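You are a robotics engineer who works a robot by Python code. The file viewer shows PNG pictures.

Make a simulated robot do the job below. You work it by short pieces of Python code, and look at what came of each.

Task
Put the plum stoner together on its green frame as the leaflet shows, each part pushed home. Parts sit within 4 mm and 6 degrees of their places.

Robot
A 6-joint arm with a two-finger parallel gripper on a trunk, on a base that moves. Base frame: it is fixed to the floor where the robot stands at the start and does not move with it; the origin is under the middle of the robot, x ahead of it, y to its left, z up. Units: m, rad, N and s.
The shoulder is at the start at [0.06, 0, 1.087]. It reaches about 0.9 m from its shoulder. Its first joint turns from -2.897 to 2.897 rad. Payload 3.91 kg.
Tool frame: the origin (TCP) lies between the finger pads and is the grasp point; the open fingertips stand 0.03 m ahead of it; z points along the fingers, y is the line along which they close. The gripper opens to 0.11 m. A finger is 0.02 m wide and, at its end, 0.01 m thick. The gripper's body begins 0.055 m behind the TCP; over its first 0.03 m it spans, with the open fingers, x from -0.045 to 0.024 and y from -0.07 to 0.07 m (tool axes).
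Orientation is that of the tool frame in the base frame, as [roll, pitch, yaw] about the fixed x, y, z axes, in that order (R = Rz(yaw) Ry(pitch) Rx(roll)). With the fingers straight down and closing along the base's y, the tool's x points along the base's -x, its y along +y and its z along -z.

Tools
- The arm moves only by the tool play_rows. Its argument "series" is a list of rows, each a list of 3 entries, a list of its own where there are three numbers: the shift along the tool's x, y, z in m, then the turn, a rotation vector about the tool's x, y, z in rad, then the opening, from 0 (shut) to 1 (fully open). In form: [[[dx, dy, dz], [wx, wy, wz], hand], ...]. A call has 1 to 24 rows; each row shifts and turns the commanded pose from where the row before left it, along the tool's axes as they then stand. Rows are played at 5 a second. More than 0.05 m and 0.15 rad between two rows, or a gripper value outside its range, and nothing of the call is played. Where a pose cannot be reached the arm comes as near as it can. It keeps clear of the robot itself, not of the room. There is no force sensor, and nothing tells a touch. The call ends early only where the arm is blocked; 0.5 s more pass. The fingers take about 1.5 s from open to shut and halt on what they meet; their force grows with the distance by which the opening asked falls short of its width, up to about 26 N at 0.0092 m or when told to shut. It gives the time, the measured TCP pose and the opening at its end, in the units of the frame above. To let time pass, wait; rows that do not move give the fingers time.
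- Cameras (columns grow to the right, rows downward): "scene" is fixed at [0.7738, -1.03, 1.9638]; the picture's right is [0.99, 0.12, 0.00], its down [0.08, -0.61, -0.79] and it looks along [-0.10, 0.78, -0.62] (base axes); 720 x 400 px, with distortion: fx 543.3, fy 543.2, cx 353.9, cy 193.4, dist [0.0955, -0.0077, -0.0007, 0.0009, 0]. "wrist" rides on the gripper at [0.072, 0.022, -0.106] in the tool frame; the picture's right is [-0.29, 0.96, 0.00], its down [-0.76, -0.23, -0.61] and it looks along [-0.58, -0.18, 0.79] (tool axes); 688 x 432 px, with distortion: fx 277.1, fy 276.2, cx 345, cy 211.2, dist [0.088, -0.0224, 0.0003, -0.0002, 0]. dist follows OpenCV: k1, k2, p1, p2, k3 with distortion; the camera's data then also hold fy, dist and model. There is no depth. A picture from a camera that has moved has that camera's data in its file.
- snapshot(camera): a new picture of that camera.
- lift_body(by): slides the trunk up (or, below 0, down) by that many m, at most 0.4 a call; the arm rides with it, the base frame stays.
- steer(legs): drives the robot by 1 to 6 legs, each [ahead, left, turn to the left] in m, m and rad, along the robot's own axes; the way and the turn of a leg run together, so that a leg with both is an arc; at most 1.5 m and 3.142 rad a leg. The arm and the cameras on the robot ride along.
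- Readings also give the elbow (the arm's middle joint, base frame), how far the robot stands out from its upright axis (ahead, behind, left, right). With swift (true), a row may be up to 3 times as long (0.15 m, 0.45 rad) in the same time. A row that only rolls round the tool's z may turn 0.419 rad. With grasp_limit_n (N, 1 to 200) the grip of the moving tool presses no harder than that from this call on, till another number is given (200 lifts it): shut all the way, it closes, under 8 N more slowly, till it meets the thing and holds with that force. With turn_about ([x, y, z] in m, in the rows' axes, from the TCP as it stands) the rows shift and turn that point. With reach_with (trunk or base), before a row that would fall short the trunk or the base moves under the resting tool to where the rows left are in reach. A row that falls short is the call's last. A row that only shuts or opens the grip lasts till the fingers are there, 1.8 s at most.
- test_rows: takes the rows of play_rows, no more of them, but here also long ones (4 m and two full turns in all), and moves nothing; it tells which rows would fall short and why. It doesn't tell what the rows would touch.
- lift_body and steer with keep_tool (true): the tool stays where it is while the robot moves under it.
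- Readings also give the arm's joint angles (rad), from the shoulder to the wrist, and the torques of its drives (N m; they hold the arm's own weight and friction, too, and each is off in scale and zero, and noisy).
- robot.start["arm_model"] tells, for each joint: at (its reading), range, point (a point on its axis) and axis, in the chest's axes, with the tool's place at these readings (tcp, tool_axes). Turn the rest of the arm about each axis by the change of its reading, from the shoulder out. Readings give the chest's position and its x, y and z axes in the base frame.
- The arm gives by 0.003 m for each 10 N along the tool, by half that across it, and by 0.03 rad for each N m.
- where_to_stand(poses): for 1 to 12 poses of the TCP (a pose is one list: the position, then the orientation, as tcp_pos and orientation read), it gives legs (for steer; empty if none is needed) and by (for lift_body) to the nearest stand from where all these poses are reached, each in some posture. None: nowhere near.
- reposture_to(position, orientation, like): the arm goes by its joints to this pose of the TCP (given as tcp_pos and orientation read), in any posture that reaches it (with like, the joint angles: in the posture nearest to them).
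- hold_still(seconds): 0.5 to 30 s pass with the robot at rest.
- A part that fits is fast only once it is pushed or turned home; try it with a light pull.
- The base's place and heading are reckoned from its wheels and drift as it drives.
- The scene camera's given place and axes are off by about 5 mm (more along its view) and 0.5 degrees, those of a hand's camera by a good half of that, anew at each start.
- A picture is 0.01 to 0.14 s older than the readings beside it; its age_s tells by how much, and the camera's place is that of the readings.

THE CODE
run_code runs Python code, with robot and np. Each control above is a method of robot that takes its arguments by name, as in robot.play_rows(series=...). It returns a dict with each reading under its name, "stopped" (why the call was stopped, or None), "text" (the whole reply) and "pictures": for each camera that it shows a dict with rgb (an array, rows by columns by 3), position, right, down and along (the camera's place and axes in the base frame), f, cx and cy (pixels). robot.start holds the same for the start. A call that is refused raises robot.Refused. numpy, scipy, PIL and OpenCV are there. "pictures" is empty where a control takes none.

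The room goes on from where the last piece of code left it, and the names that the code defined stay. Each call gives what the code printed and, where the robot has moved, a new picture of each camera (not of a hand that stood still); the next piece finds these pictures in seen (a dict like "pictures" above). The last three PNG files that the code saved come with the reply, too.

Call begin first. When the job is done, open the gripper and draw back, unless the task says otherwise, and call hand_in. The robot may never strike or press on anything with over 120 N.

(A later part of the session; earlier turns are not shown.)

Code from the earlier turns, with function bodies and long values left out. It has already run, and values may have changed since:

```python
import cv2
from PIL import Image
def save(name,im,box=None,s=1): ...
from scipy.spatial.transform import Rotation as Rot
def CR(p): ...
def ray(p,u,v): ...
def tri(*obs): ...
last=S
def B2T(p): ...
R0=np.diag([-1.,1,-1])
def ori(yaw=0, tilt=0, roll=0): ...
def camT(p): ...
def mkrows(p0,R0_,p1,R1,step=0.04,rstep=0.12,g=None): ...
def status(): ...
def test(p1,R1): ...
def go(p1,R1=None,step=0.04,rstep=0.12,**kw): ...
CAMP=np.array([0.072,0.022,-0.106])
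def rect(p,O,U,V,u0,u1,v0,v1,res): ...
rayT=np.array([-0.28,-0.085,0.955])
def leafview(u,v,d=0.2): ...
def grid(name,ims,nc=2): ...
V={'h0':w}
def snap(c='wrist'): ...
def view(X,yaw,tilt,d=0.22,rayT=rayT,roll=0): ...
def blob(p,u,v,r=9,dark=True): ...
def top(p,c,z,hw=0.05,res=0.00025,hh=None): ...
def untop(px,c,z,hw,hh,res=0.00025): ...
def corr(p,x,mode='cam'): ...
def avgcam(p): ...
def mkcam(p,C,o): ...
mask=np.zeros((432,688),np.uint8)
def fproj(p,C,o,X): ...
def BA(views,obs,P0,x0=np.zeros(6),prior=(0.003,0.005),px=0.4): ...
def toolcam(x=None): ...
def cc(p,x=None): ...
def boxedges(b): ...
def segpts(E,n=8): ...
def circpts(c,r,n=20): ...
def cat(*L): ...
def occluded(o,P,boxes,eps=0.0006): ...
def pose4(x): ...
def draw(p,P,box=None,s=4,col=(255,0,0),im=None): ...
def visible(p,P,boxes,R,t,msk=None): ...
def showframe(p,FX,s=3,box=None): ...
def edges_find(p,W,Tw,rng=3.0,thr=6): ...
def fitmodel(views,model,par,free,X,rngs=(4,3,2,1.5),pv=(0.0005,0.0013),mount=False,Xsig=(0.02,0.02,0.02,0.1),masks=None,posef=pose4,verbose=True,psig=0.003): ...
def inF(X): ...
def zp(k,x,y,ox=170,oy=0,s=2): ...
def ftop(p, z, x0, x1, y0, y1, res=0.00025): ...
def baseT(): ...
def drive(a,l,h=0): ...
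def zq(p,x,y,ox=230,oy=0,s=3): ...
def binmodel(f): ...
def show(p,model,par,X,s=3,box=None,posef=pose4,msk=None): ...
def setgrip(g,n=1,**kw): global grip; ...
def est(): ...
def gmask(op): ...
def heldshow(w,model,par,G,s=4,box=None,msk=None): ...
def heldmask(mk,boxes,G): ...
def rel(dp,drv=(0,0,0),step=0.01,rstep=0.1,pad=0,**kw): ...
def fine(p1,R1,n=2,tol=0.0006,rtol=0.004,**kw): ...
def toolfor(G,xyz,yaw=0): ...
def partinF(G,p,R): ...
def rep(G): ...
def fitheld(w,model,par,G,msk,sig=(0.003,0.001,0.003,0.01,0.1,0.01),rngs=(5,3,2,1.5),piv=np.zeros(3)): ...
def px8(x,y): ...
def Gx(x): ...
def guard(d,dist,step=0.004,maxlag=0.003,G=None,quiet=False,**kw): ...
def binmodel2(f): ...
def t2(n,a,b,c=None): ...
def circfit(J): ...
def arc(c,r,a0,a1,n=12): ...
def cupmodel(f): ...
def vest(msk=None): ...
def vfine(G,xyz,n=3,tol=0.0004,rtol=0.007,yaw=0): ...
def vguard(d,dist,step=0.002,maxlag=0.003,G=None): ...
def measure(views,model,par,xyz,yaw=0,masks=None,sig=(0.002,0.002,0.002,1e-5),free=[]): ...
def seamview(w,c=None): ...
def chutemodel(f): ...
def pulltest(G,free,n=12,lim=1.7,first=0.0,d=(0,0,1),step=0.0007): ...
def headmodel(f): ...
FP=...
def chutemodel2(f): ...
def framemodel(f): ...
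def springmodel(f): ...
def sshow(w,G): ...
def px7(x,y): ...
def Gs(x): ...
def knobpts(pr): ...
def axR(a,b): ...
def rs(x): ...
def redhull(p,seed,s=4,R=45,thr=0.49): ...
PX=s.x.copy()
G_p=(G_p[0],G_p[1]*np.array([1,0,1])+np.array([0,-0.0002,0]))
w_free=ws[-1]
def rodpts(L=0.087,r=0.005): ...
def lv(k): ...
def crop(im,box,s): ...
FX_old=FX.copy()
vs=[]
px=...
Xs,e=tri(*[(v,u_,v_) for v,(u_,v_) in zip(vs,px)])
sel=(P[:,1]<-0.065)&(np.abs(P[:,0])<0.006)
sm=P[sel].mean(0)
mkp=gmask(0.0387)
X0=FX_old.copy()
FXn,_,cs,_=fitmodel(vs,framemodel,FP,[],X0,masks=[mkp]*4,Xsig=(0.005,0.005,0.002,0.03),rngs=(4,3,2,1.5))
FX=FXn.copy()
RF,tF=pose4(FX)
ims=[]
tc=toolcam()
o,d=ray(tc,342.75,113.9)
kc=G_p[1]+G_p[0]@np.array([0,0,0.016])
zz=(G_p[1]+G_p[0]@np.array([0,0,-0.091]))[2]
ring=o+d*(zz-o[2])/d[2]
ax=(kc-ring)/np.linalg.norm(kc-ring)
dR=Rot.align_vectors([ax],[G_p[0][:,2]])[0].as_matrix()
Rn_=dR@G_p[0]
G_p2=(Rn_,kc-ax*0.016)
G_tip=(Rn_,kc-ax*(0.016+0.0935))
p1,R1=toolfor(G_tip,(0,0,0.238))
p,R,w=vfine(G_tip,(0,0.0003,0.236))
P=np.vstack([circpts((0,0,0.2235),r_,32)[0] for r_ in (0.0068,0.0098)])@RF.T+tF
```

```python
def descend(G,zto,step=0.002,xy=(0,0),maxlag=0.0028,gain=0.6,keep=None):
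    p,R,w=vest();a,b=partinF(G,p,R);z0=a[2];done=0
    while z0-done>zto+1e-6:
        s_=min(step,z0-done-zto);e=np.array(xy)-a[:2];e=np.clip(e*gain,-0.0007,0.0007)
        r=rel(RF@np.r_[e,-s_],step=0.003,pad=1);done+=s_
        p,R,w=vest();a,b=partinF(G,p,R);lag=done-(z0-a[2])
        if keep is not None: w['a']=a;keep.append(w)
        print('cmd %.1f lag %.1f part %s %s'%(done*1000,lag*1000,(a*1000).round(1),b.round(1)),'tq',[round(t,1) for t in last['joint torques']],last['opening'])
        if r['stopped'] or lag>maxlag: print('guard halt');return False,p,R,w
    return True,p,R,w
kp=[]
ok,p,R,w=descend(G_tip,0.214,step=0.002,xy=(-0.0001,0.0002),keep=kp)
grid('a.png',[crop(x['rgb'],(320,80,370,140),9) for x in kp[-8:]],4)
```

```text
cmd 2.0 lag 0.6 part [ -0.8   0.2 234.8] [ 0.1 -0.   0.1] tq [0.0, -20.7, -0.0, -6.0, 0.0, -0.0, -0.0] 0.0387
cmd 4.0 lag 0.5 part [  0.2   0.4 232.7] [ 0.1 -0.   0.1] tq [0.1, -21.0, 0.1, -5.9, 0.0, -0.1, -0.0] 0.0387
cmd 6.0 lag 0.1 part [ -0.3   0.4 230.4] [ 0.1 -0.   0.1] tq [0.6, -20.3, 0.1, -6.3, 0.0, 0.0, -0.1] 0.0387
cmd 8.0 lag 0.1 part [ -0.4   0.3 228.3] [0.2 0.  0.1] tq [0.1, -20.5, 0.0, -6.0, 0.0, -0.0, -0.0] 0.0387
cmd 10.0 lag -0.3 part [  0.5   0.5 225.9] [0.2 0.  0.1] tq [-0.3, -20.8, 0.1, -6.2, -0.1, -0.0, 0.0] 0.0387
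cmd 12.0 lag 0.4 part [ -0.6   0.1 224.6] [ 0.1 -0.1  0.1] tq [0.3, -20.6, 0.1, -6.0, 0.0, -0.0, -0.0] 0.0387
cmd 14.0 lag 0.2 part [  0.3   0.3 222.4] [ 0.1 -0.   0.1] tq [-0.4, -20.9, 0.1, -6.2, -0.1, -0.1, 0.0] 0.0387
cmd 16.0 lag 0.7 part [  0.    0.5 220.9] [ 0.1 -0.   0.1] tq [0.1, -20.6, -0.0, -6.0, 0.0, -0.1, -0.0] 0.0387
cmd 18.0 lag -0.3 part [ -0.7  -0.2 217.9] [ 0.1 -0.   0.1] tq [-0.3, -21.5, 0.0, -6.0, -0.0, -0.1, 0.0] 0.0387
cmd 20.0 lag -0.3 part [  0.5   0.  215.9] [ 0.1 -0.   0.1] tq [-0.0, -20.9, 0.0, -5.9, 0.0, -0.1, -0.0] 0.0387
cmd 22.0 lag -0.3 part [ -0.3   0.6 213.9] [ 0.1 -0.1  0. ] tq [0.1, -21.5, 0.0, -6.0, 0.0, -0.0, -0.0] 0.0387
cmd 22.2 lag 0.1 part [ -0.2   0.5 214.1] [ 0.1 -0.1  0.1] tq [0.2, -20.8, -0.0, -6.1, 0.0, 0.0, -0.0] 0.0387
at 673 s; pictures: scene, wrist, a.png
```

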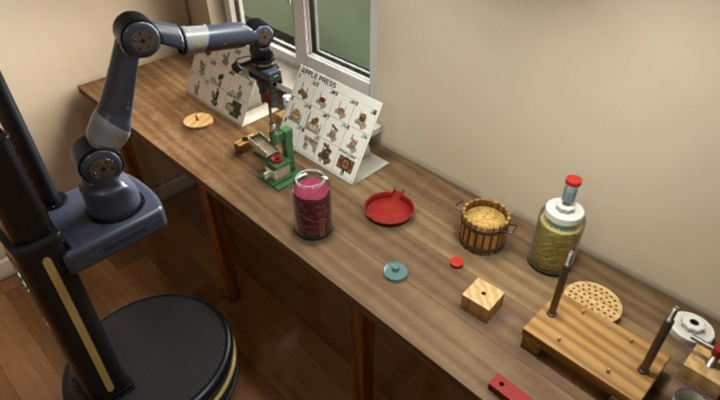

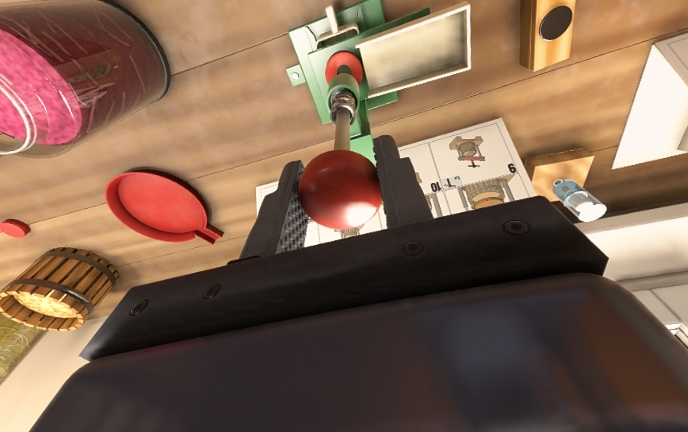

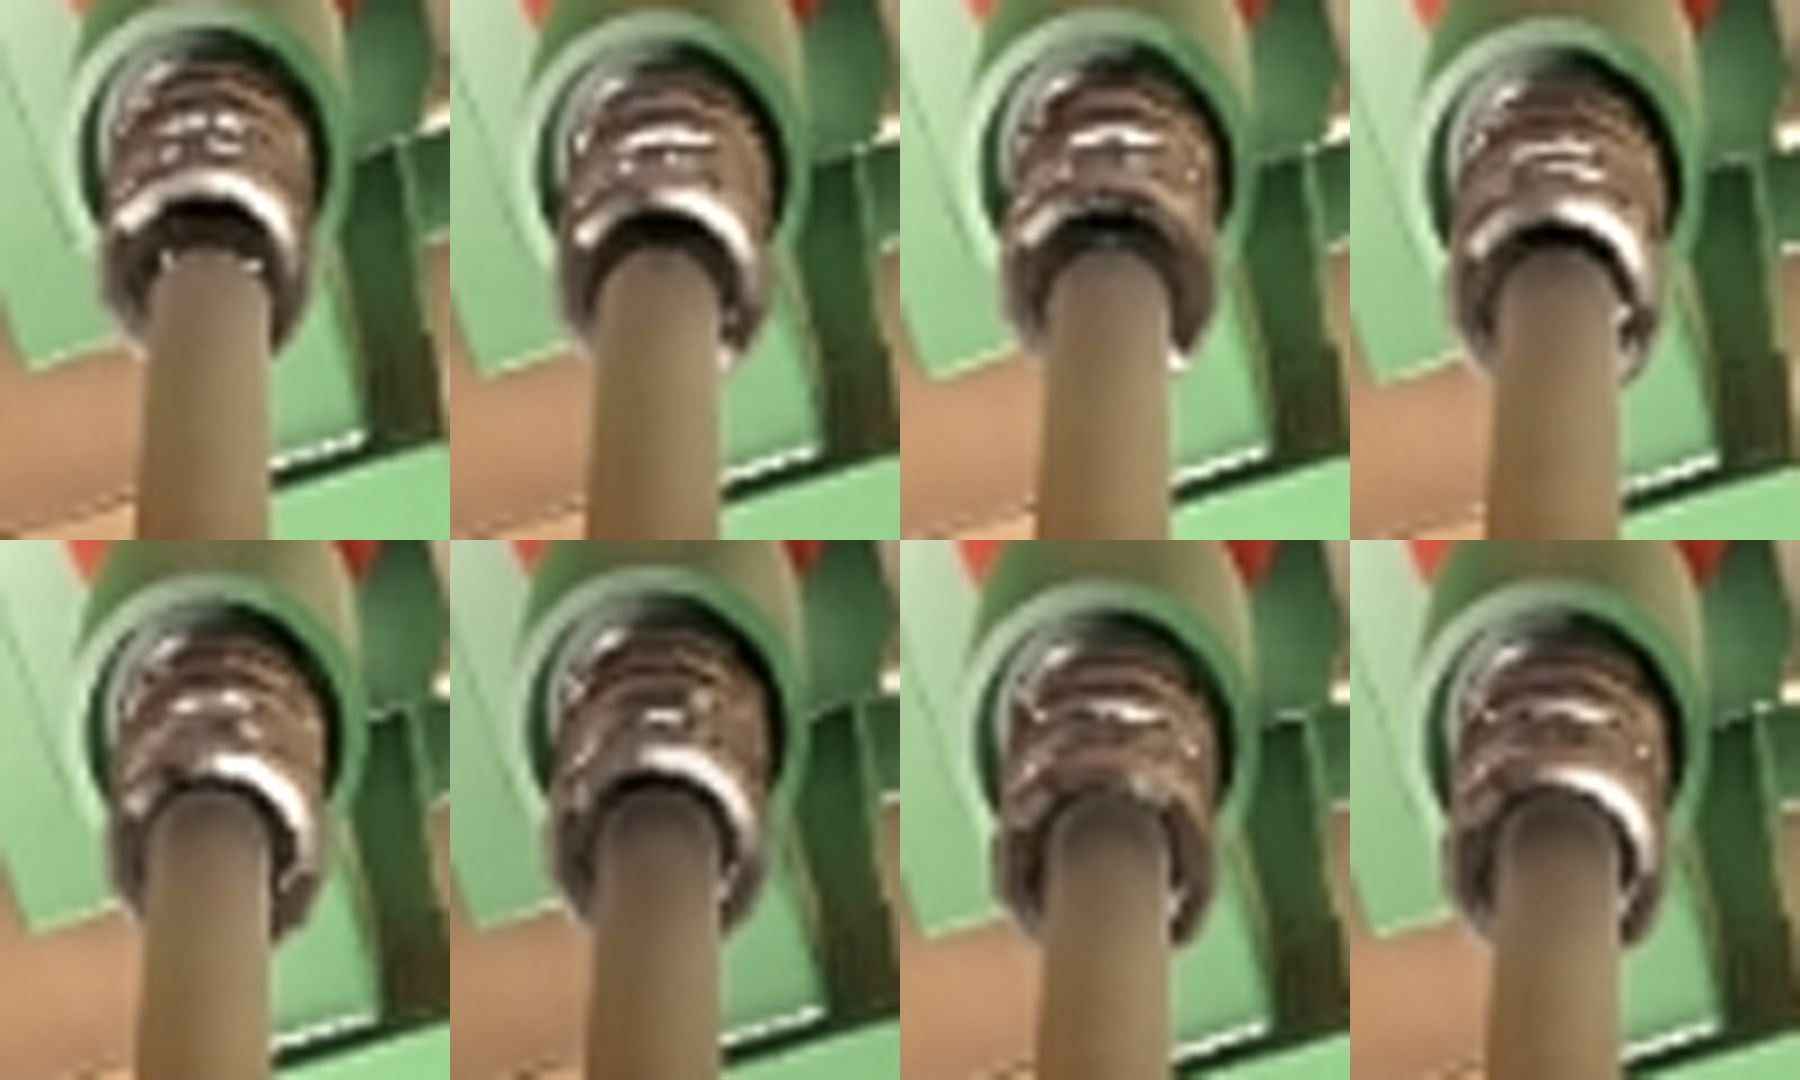

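```python
kp=[]
ok,p,R,w=descend(G_tip,0.188,step=0.003,xy=(0,0),keep=kp)
if ok: ok,p,R,w=descend(G_tip,0.174,step=0.0015,xy=(0,0),keep=kp,maxlag=0.0022)
grid('a.png',[crop(x['rgb'],(315,85,375,160),7) for x in kp[-8:]],4)
```

```text
cmd 3.0 lag 0.2 part [ -0.4   0.1 211.2] [ 0.1 -0.   0.1] tq [0.2, -20.9, 0.1, -5.8, 0.0, -0.1, -0.0] 0.0387
cmd 6.0 lag -0.3 part [ -0.2  -0.3 207.7] [0.1 0.  0. ] tq [0.3, -20.9, -0.0, -6.1, 0.0, -0.0, -0.0] 0.0387
cmd 9.0 lag -0.7 part [ -0.5   0.5 204.3] [0.1 0.  0.1] tq [0.7, -21.4, 0.0, -5.9, 0.0, -0.0, -0.1] 0.0387
cmd 12.0 lag -0.3 part [  0.1  -0.7 201.7] [0.1 0.  0.1] tq [0.5, -20.8, -0.0, -6.0, 0.0, 0.0, -0.0] 0.0387
cmd 15.0 lag -1.2 part [ -0.2  -0.  197.9] [ 0.1 -0.   0. ] tq [-0.1, -21.5, 0.1, -5.9, 0.0, -0.0, 0.0] 0.0387
cmd 18.0 lag -0.3 part [  0.4   0.3 195.8] [ 0.2 -0.   0.1] tq [-0.3, -20.8, 0.0, -6.2, -0.0, 0.0, 0.0] 0.0387
cmd 21.0 lag 0.2 part [  0.1  -0.3 193.2] [0.1 0.  0.1] tq [0.0, -20.7, 0.0, -6.2, -0.0, 0.0, 0.0] 0.0387
cmd 24.0 lag -0.6 part [ -0.5   0.2 189.4] [ 0.1 -0.1  0.1] tq [0.1, -20.9, -0.0, -5.8, 0.0, -0.0, 0.0] 0.0387
cmd 26.0 lag -0.4 part [ -0.3  -0.2 187.6] [ 0.1 -0.   0.1] tq [0.4, -21.0, -0.0, -5.8, 0.0, -0.0, -0.0] 0.0387
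cmd 1.5 lag -0.5 part [  0.3   0.1 185.6] [ 0.1 -0.   0.1] tq [-0.1, -21.6, 0.0, -5.8, 0.0, -0.1, 0.0] 0.0387
cmd 3.0 lag -0.5 part [  0.   -0.2 184.1] [ 0.1 -0.   0.1] tq [0.6, -20.7, 0.1, -6.2, 0.1, 0.0, -0.1] 0.0387
cmd 4.5 lag -0.2 part [ -0.4   0.  183. ] [ 0.1 -0.   0.1] tq [0.1, -21.6, 0.0, -6.0, 0.0, 0.0, -0.0] 0.0387
cmd 6.0 lag 0.2 part [  0.5  -0.5 181.8] [ 0.1 -0.   0.1] tq [0.7, -21.2, 0.1, -5.7, 0.1, -0.1, -0.1] 0.0387
cmd 7.5 lag -0.4 part [ -0.6   0.2 179.8] [ 0.2 -0.1  0.1] tq [-0.2, -21.6, 0.0, -5.9, -0.0, 0.0, 0.0] 0.0387
cmd 9.0 lag -0.2 part [  0.3   0.4 178.5] [ 0.1 -0.1  0.1] tq [-0.3, -21.0, 0.0, -6.0, -0.1, 0.0, 0.0] 0.0387
cmd 10.5 lag 0.8 part [  0.2   0.1 177.9] [ 0.1 -0.1  0.1] tq [-0.5, -21.4, 0.1, -5.7, 0.1, 0.1, -0.0] 0.0387
cmd 12.0 lag -0.2 part [  0.1   0.2 175.5] [-0.  -0.1  0.1] tq [-0.9, -21.7, 0.0, -5.6, 0.1, 0.1, 0.0] 0.0387
cmd 13.5 lag 0.4 part [ -0.2   0.  174.6] [ 0.1 -0.1  0.1] tq [-0.7, -21.4, 0.0, -5.7, 0.0, 0.1, 0.0] 0.0387
cmd 13.6 lag 0.6 part [  0.   -0.2 174.6] [ 0.1 -0.   0.1] tq [0.8, -20.8, 0.1, -6.2, 0.1, 0.1, -0.1] 0.0387
at 685 s; pictures: scene, wrist, a.png
```

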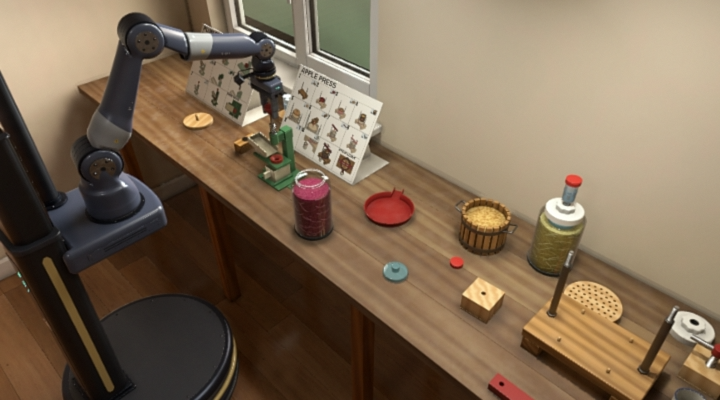

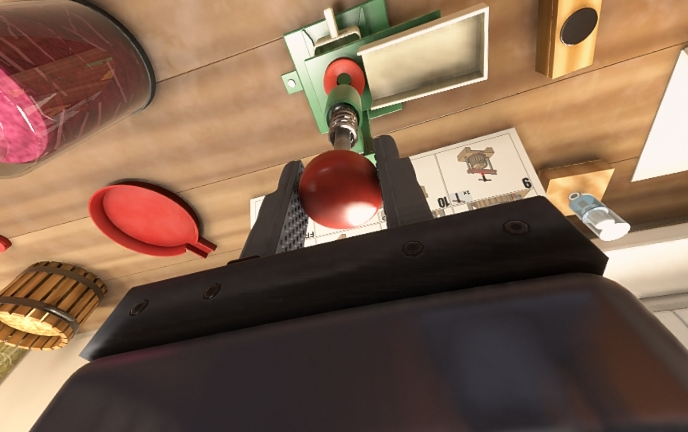

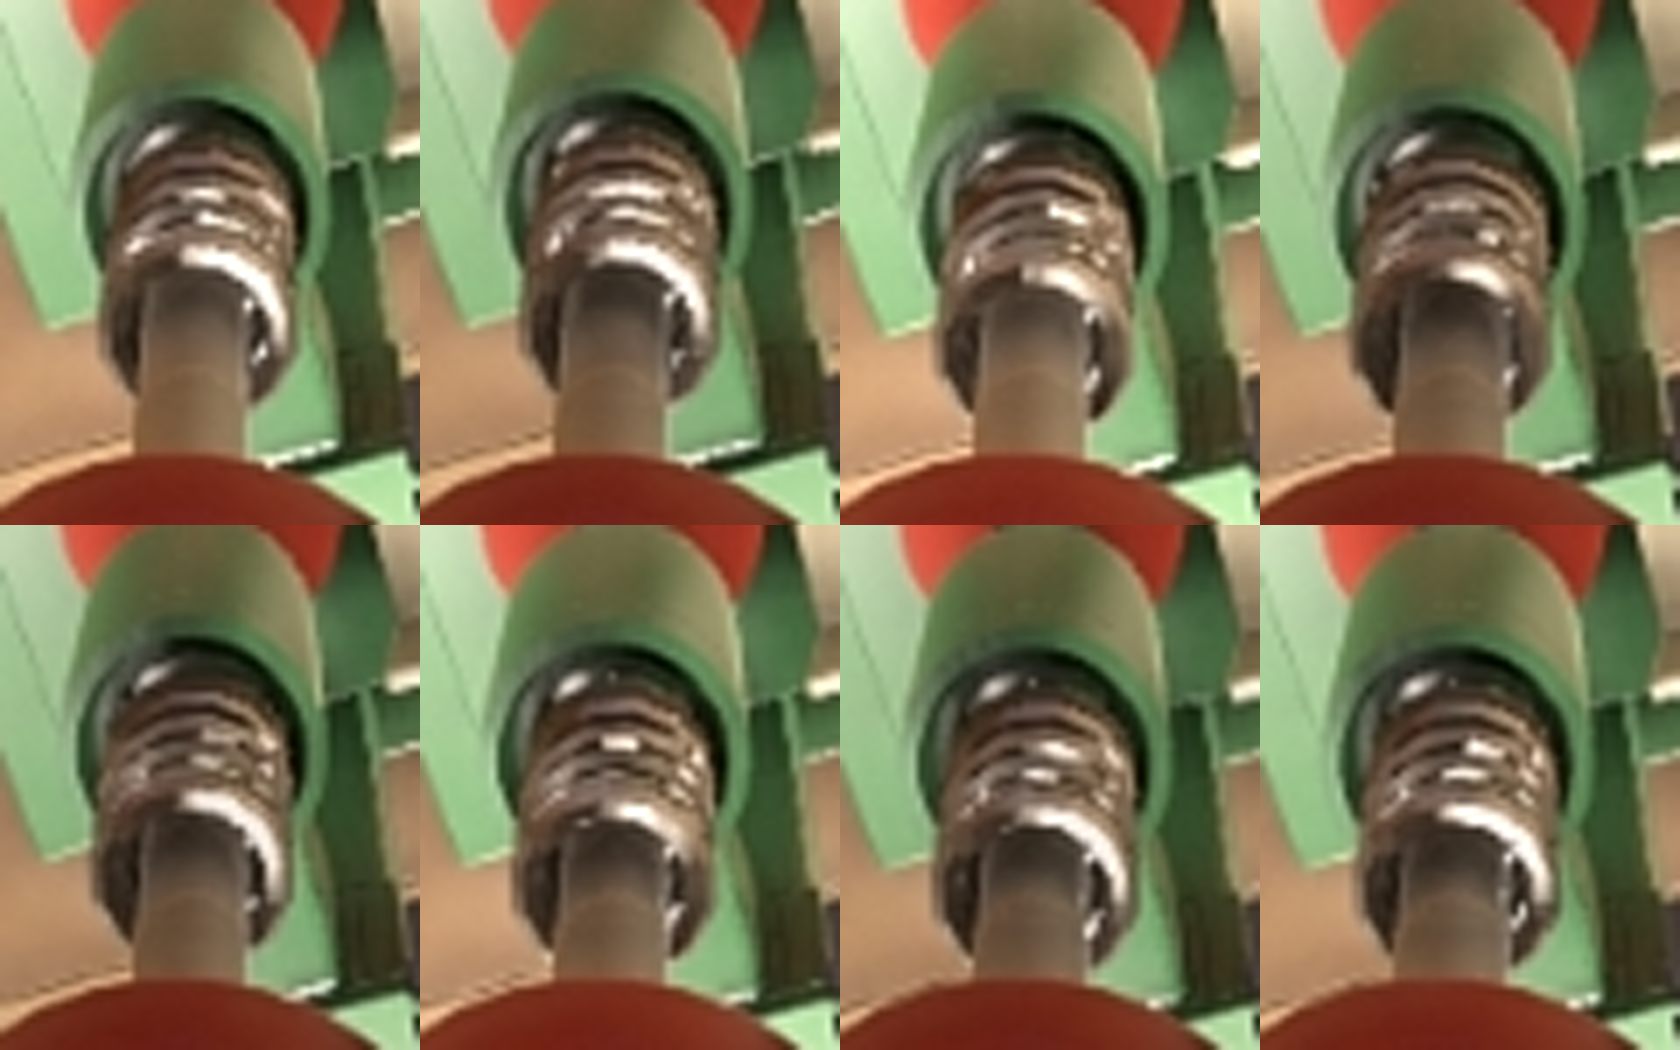

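```python
kp=[]
ok,p,R,w=descend(G_tip,0.136,step=0.003,xy=(0,0),keep=kp,gain=0.5)
print('--- collar coordinates')
if ok: ok,p,R,w=descend(G_p2,0.215,step=0.001,xy=(0,0),keep=kp,maxlag=0.004,gain=0.3)
save('a.png',w['rgb'],(280,60,410,240),5)
```

```text
cmd 3.0 lag -0.9 part [  0.4   0.1 170.7] [0.1 0.  0.1] tq [-0.1, -21.7, 0.1, -5.7, 0.0, -0.1, 0.0] 0.0387
cmd 6.0 lag -0.4 part [  0.1  -0.2 168.1] [ 0.1 -0.   0.1] tq [0.4, -20.8, -0.1, -6.1, 0.0, 0.1, -0.1] 0.0387
cmd 9.0 lag -0.4 part [ -0.1  -0.1 165.2] [ 0.1 -0.1  0.1] tq [-0.1, -21.1, 0.0, -5.4, 0.0, 0.1, 0.0] 0.0387
cmd 12.0 lag -0.9 part [ -0.5  -0.3 161.7] [ 0.1 -0.1  0.1] tq [0.2, -20.6, -0.0, -5.9, 0.0, 0.2, -0.0] 0.0387
cmd 15.0 lag -0.8 part [ -0.1   0.3 158.8] [ 0.1 -0.   0.1] tq [-0.6, -21.8, -0.0, -5.5, -0.0, -0.0, 0.0] 0.0387
cmd 18.0 lag -1.1 part [ -0.   -0.2 155.5] [ 0.1 -0.   0.1] tq [-0.3, -21.6, 0.0, -5.7, 0.0, -0.0, 0.0] 0.0387
cmd 21.0 lag -0.9 part [  0.2   0.2 152.7] [ 0.1 -0.1  0.1] tq [0.3, -20.7, 0.1, -6.1, 0.1, -0.0, -0.0] 0.0387
cmd 24.0 lag -0.0 part [  0.    0.1 150.5] [ 0.1 -0.1  0.1] tq [0.1, -20.7, -0.0, -5.7, 0.1, 0.2, -0.0] 0.0387
cmd 27.0 lag -0.6 part [ -0.6   0.1 147. ] [ 0.1 -0.1  0.1] tq [0.4, -20.7, 0.0, -5.7, 0.1, 0.2, -0.1] 0.0387
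cmd 30.0 lag -0.9 part [  0.1  -0.2 143.7] [0.1 0.  0.1] tq [0.3, -21.6, -0.0, -5.9, 0.0, -0.0, -0.0] 0.0387
cmd 33.0 lag -0.5 part [ -0.    0.3 141. ] [ 0.  -0.   0.1] tq [-1.1, -21.2, 0.1, -5.8, 0.1, 0.1, 0.0] 0.0387
cmd 36.0 lag -0.3 part [ -0.3   0.  138.3] [ 0.1 -0.   0.1] tq [0.0, -22.0, 0.0, -5.5, 0.0, -0.0, -0.0] 0.0387
cmd 38.6 lag -0.5 part [  0.2   0.  135.5] [0.1 0.  0.1] tq [-0.7, -21.9, 0.0, -5.7, 0.1, 0.0, 0.0] 0.0387
--- collar coordinates
cmd 1.0 lag 0.2 part [  0.4  -0.5 228.2] [0.2 0.  0.2] tq [0.9, -21.2, -0.0, -5.9, 0.1, -0.0, -0.1] 0.0387
cmd 2.0 lag 0.5 part [ -0.1   0.1 227.5] [ 0.1 -0.   0.1] tq [-0.9, -21.1, 0.0, -5.9, 0.2, 0.1, 0.0] 0.0387
cmd 3.0 lag 1.1 part [  0.1  -0.1 227.1] [ 0.1 -0.   0.1] tq [0.8, -20.3, 0.1, -5.6, 0.1, -0.0, -0.1] 0.0387
cmd 4.0 lag 2.0 part [  0.    0.1 227. ] [ 0.1 -0.2  0.2] tq [0.2, -19.5, -0.0, -4.5, 0.0, 0.0, -0.0] 0.0387
cmd 5.0 lag 2.8 part [ -0.2   0.1 226.8] [ 0.1 -0.2  0.1] tq [-0.3, -17.9, 0.1, -3.7, -0.0, -0.0, 0.0] 0.0387
cmd 6.0 lag 3.7 part [ -0.2   0.1 226.7] [ 0.1 -0.3  0.1] tq [-0.1, -16.5, 0.1, -3.4, 0.1, -0.1, -0.0] 0.0387
cmd 7.0 lag 4.6 part [ -0.1   0.1 226.6] [ 0.1 -0.2  0.1] tq [-1.1, -14.9, 0.0, -3.7, 0.1, -0.4, 0.0] 0.0387
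guard halt
at 699 s; pictures: scene, wrist, a.png
```

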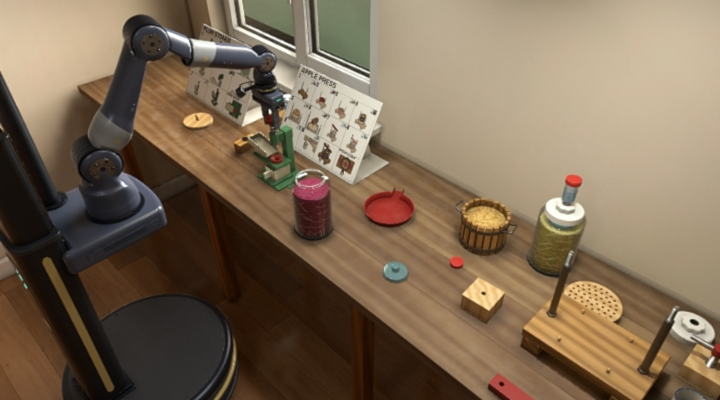

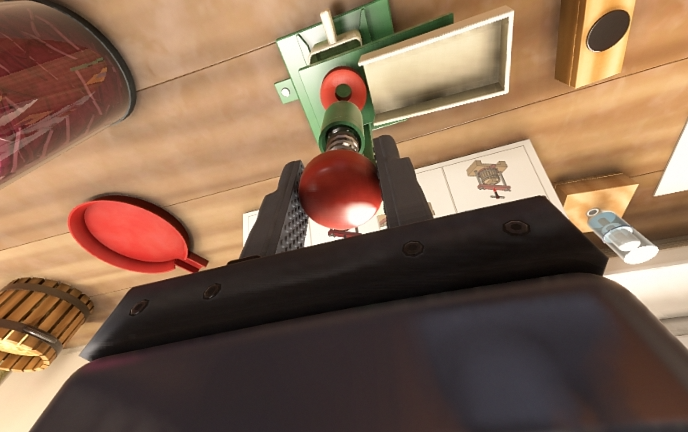

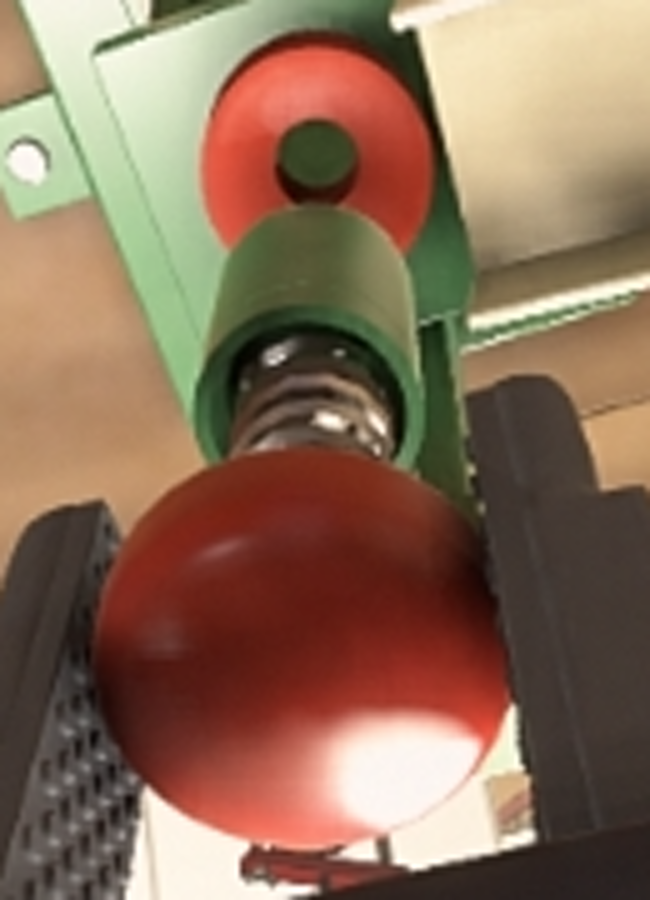

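```python
w_a=w
for i in range(6):
    rel((0,0,-0.001),pad=1);p,R,w=vest();a,b=partinF(G_p2,p,R);tq=last['joint torques']
    print(i,(a*1000).round(1),b.round(1),[round(t,1) for t in tq],last['opening'])
    if tq[1]>-9.0: break
grid('a.png',[crop(x['rgb'],(280,90,410,240),6) for x in (w_a,w)])
```

```text
0 [ -0.8  -0.  226.4] [ 0.  -0.5  0.1] [0.4, -14.3, 0.0, -2.7, 0.2, -0.1, -0.1] 0.0387
1 [ -0.1  -0.1 226.2] [ 0.  -0.1  0.1] [-0.8, -13.9, 0.1, -3.5, 0.1, -0.3, 0.0] 0.0387
2 [  1.2  -0.2 226.8] [-0.1 -0.4 -0.1] [-1.3, -13.2, 0.0, -2.7, 0.4, -0.2, -0.0] 0.0387
3 [  1.2  -0.3 226.8] [ 0.  -0.4 -0.1] [-0.7, -12.2, 0.0, -2.4, 0.3, -0.5, -0.0] 0.0387
4 [ -0.5   0.  225.8] [-0.1 -0.5  0. ] [-1.5, -10.8, 0.1, -1.9, 0.4, -0.2, -0.0] 0.0387
5 [ -0.5  -0.1 225.6] [-0.  -0.5  0. ] [-0.6, -9.5, 0.0, -1.6, 0.3, -0.6, -0.0] 0.0387
at 702 s; pictures: scene, wrist, a.png
```

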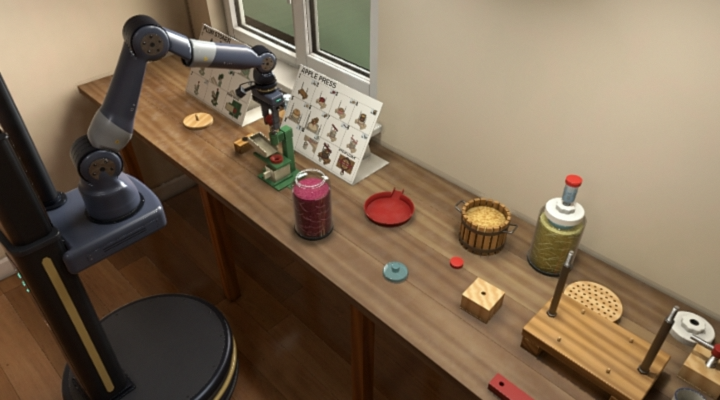

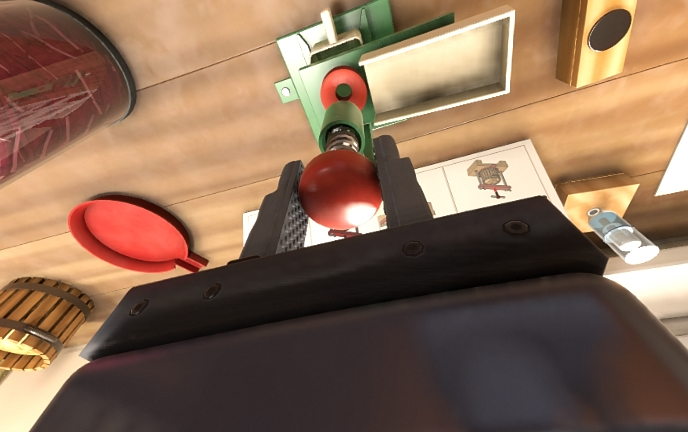

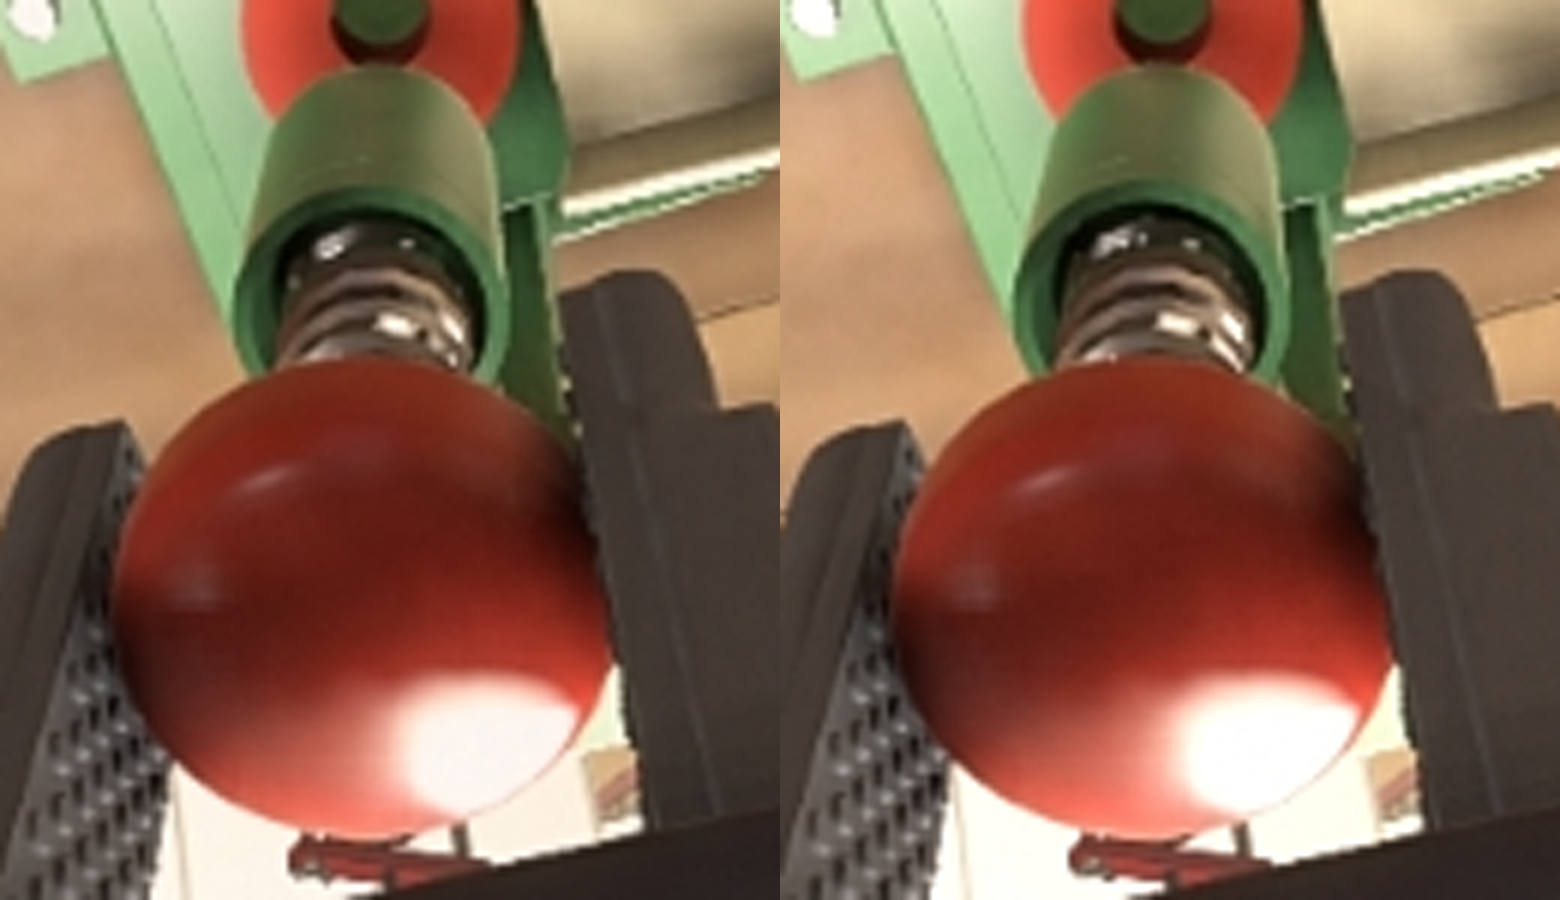

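```python
for i in range(14):
    rel((0,0,0.001),pad=1);p,R,w=vest();a,b=partinF(G_p2,p,R);tq=last['joint torques']
    print(i,(a*1000).round(1),b.round(1),[round(t,1) for t in tq],last['opening'])
    if tq[1]<-20.3: break
res_=pulltest(G_p2,-22.3,lim=1.5,step=0.0005)
print(res_)
```

```text
0 [ -0.5  -0.1 225.6] [-0.1 -0.5  0. ] [-1.6, -10.5, 0.0, -1.7, 0.4, -0.3, 0.0] 0.0387
1 [ -0.5  -0.  225.8] [-0.1 -0.5  0. ] [-1.5, -11.9, 0.0, -2.0, 0.4, -0.2, 0.0] 0.0387
2 [ -0.5   0.  225.8] [-0.1 -0.5  0. ] [-1.5, -13.0, -0.0, -2.7, 0.5, -0.2, -0.0] 0.0387
3 [ -0.1  -0.1 226. ] [-0.  -0.2  0.1] [-0.4, -14.1, 0.0, -3.5, 0.3, -0.4, -0.1] 0.0387
4 [ -0.2  -0.  225.9] [-0.1 -0.3  0.1] [-1.4, -16.4, 0.1, -3.8, 0.4, -0.1, 0.0] 0.0387
5 [ -0.1  -0.  226. ] [-0.1 -0.2  0.1] [-1.8, -17.5, 0.0, -4.0, 0.4, -0.1, 0.0] 0.0387
6 [ -0.3  -0.1 226. ] [-0.  -0.3  0.1] [0.2, -17.9, -0.0, -4.2, 0.2, 0.1, -0.1] 0.0387
7 [ -0.4  -0.1 226.1] [-0.  -0.3  0.1] [-0.2, -17.8, -0.0, -4.2, 0.2, 0.0, -0.0] 0.0387
8 [ -0.1  -0.2 226.3] [ 0.  -0.1  0.1] [-1.2, -20.6, 0.0, -5.2, 0.3, 0.0, -0.0] 0.0387
up 0.5 part [ -0.1  -0.2 226.1] [-0.  -0.1  0.1] [-0.9, -20.2, 0.0, -5.0, 0.3, -0.0, -0.0]
up 1.0 part [ -0.2  -0.1 226.2] [-0.  -0.1  0.1] [-1.0, -20.1, -0.0, -5.0, 0.4, -0.0, -0.0]
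up 1.5 part [  0.   -0.4 226.3] [0.1 0.  0.2] [0.8, -20.8, 0.0, -5.8, 0.1, 0.1, -0.1]
up 2.0 part [ -0.   -0.5 226.3] [0.2 0.  0.2] [0.2, -21.4, 0.0, -5.7, -0.0, -0.0, -0.0]
up 2.5 part [ -0.2   0.1 227.7] [0.1 0.  0. ] [-0.9, -22.0, 0.1, -5.9, 0.1, -0.1, 0.0]
came loose
(False, 0.0025)
at 709 s; pictures: scene, wrist
```

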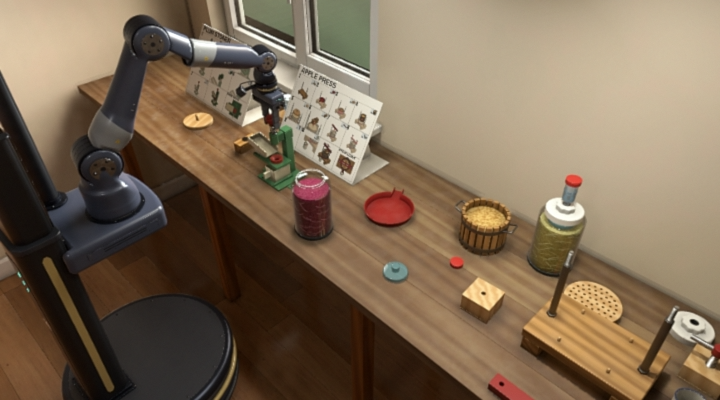

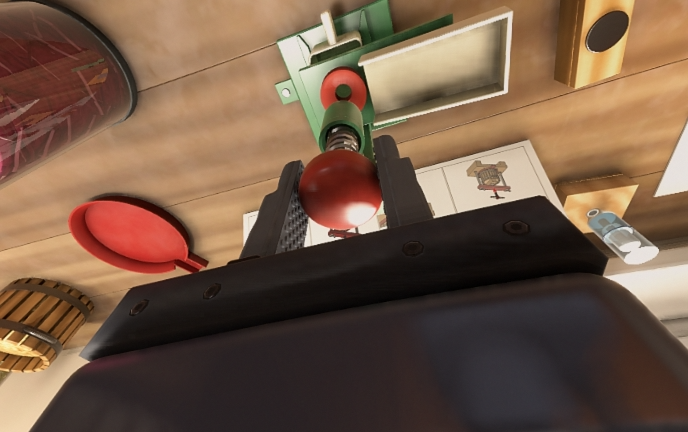

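```python
for i in range(8):
    rel((0,0,-0.001),pad=1);p,R,w=vest();a,b=partinF(G_p2,p,R);tq=last['joint torques']
    print(i,(a*1000).round(1),b.round(1),[round(t,1) for t in tq],last['opening'])
    if tq[1]>-17: break
for i in range(6):
    rel((0,0,0.001),pad=1);p,R,w=vest();a,b=partinF(G_p2,p,R);tq=last['joint torques']
    print(i,(a*1000).round(1),b.round(1),[round(t,1) for t in tq],last['opening'])
    if tq[1]<-19.5: break
setgrip(0.42,4);setgrip(0.65,2)
rel((0,0,0.08),step=0.015,pad=1)
setgrip(1.0);CURMASK=mask
p,R,w=vest();save('a.png',w['rgb'],(250,30,450,230),4)
# reachability of side views
Xk=tF+RF@np.array([0,0,0.21])
for yw,tl in ((-4,45),(-4,60),(-40,55),(30,55),(-4,65)):
    R=ori(yw,tl);cam=Xk-0.2*(R@rayT);pp=cam-R@CAMP
    print(yw,tl,'tcp',pp,'cam',cam,'ray',R@rayT,test(pp,R)[:150])
```

```text
0 [  1.3  -0.6 227.4] [ 0.2 -0.1 -0. ] [0.5, -21.5, 0.1, -5.7, 0.1, -0.1, -0.0] 0.0387
1 [  1.3  -0.6 227.1] [ 0.2 -0.2 -0.1] [-0.0, -21.1, 0.1, -4.9, 0.0, 0.0, -0.0] 0.0387
2 [ -0.1   0.  226.4] [ 0.  -0.   0.1] [-1.1, -19.0, 0.0, -4.9, 0.3, 0.1, -0.0] 0.0387
3 [ -0.   -0.4 226.2] [ 0.1 -0.1  0.2] [0.0, -17.9, 0.0, -4.4, 0.0, -0.1, 0.0] 0.0387
4 [ -0.2  -0.2 226. ] [-0.  -0.2  0.1] [-1.1, -16.7, -0.1, -3.7, 0.4, -0.1, -0.0] 0.0387
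0 [ -0.2  -0.2 226.1] [ 0.1 -0.2  0.1] [0.1, -17.9, 0.0, -3.8, 0.2, 0.1, -0.1] 0.0387
1 [ -0.4  -0.2 226.2] [ 0.1 -0.2  0.1] [0.1, -19.0, 0.1, -4.4, 0.1, 0.2, -0.1] 0.0387
2 [ -0.4   0.1 226.4] [-0.  -0.2  0. ] [-1.5, -19.5, -0.0, -5.0, 0.3, 0.1, 0.0] 0.0387
3 [ -0.6   0.2 226.4] [ 0.  -0.2  0.1] [0.1, -21.3, 0.0, -5.2, 0.2, 0.2, -0.0] 0.0387
opening 0.0466
opening 0.0715
opening 0.1097
-4 45 tcp [0.5569 0.0036 1.0813] cam [0.4328 0.0343 1.1053] ray [ 0.8652 -0.1457 -0.4773] every row is in reach
-4 60 tcp [0.5401 0.0048 1.0662] cam [0.4141 0.0356 1.0568] ray [ 0.9588 -0.1523 -0.235 ] every row is in reach
-40 55 tcp [0.5564 0.0402 1.0717] cam [0.4724 0.1394 1.0735] ray [ 0.6677 -0.6712 -0.3184] every row is in reach
30 55 tcp [ 0.556  -0.0294  1.0717] cam [ 0.4341 -0.0744  1.0735] ray [ 0.8591  0.3978 -0.3184] every row is in reach
-4 65 tcp [0.5354 0.0051 1.0603] cam [0.4108 0.0359 1.0398] ray [ 0.9755 -0.1534 -0.1498] every row is in reach
at 718 s; pictures: scene, wrist, a.png
```

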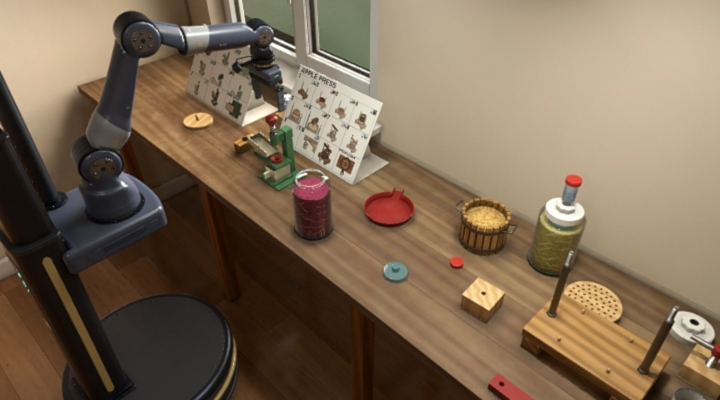

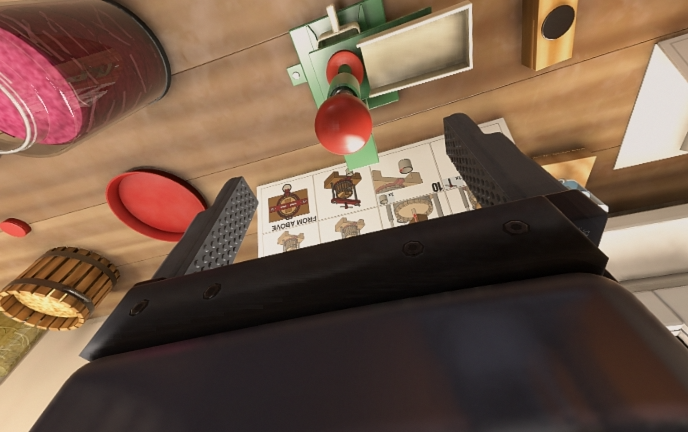

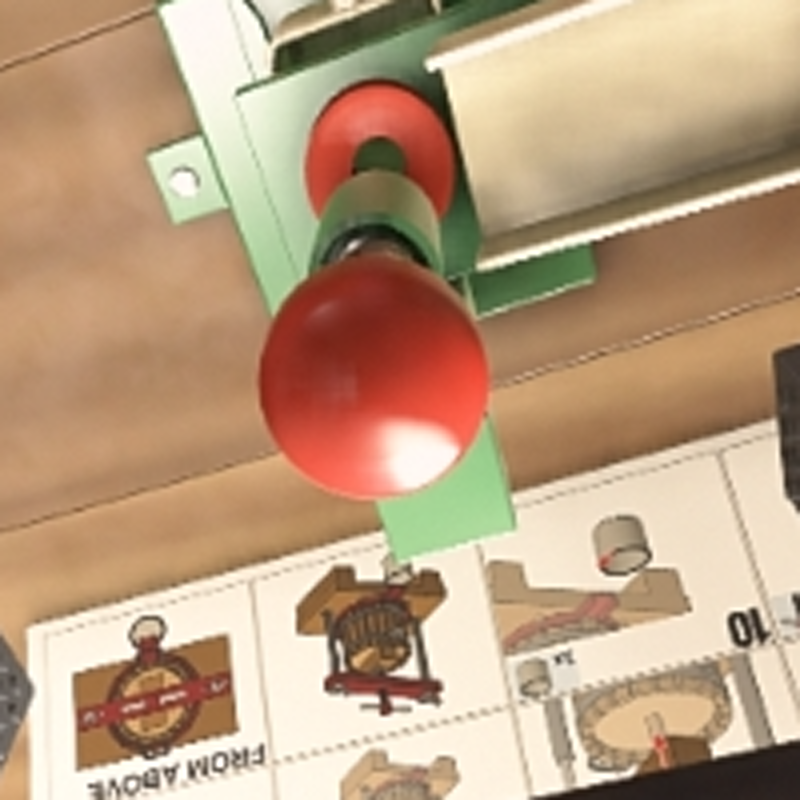

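```python
go([0.52,0.005,1.15],ori(-4,0),step=0.03)
go([0.52,0.005,1.13],ori(-4,62),step=0.03,rstep=0.1)
go([0.535,0.005,1.07],ori(-4,62),step=0.02);rel((0,0,0),pad=1)
z1=cc(snap());V['z1']=z1
uv=fproj(z1,CR(z1),z1['position'],np.array([tF+RF@np.array([0,0,0.2])]))[0];print(uv)
box=(int(uv[0]-60),int(uv[1]-110),int(uv[0]+60),int(uv[1]+100))
Image.fromarray(crop(z1['rgb'],box,6)[::-1,::-1]).save('a.png');Image.fromarray(crop(z1['rgb'],(0,0,688,432),2)[::-1,::-1]).save('b.png')
```

```text
go err mm [1.3321 0.4396 0.5   ] deg [ 0.05    0.2262 -0.0914]
go err mm [-1.052  -0.4066 -0.4   ] deg [0.07   0.0014 0.6128]
go err mm [ 1.635   1.4751 -0.7   ] deg [ 0.0206  0.0619 -0.5197]
[334.9664  78.5382]
Traceback (most recent call last):
  File "code138", line 7, in <module>
    Image.fromarray(crop(z1['rgb'],box,6)[::-1,::-1]).save('a.png');Image.fromarray(crop(z1['rgb'],(0,0,688,432),2)[::-1,::-1]).save('b.png')
                    ~~~~^^^^^^^^^^^^^^^^^
  File "code125", line 2, in crop
    def crop(im,box,s): return cv2.resize(np.ascontiguousarray(im[box[1]:box[3],box[0]:box[2]]),None,fx=s,fy=s,interpolation=cv2.INTER_CUBIC)
                               ~~~~~~~~~~^^^^^^^^^^^^^^^^^^^^^^^^^^^^^^^^^^^^^^^^^^^^^^^^^^^^^^^^^^^^^^^^^^^^^^^^^^^^^^^^^^^^^^^^^^^^^^^^^^^^
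cv2.error: OpenCV(4.12.0) /io/opencv/modules/imgproc/src/resize.cpp:4208: error: (-215:Assertion failed) !ssize.empty() in function 'resize'
at 724 s; pictures: scene, wrist
```

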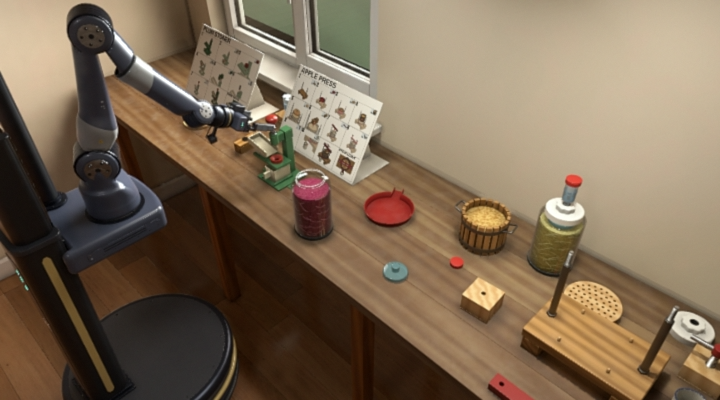

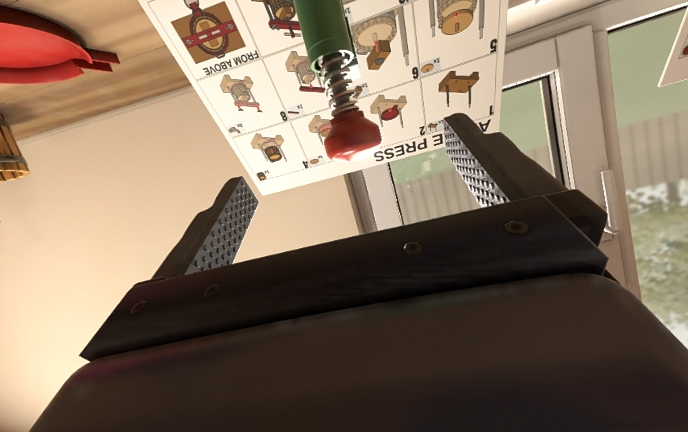

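```python
def upright(w,u0=-0.05,u1=0.05,v0=0.12,v1=0.27,res=0.00015):
    d=(tF+[0,0,0.2])-w['position'];d[2]=0;d/=np.linalg.norm(d)
    U=np.array([d[1],-d[0],0]);return rect(w,tF,U,np.array([0,0,1.]),u0,u1,v0,v1,res)
go([0.49,0.005,1.035],ori(-4,62),step=0.02);rel((0,0,0),pad=1)
z2=cc(snap());V['z2']=z2;print(z2['position'])
ims=[]
for w in (z1,z2):
    im=upright(w).copy()
    for z in range(130,270,10):
        y=int((0.27-z/1000)/0.00015);cv2.line(im,(0,y),(60,y),(0,0,255),1);cv2.putText(im,str(z),(62,y+5),0,0.5,(0,0,255),1)
    ims.append(im)
grid('a.png',ims)
```

```text
go err mm [-1.6867 -0.9777 -0.2   ] deg [ 0.2933 -0.2456  0.0947]
[0.3623 0.0372 1.0244]
at 725 s; pictures: scene, wrist, a.png
```

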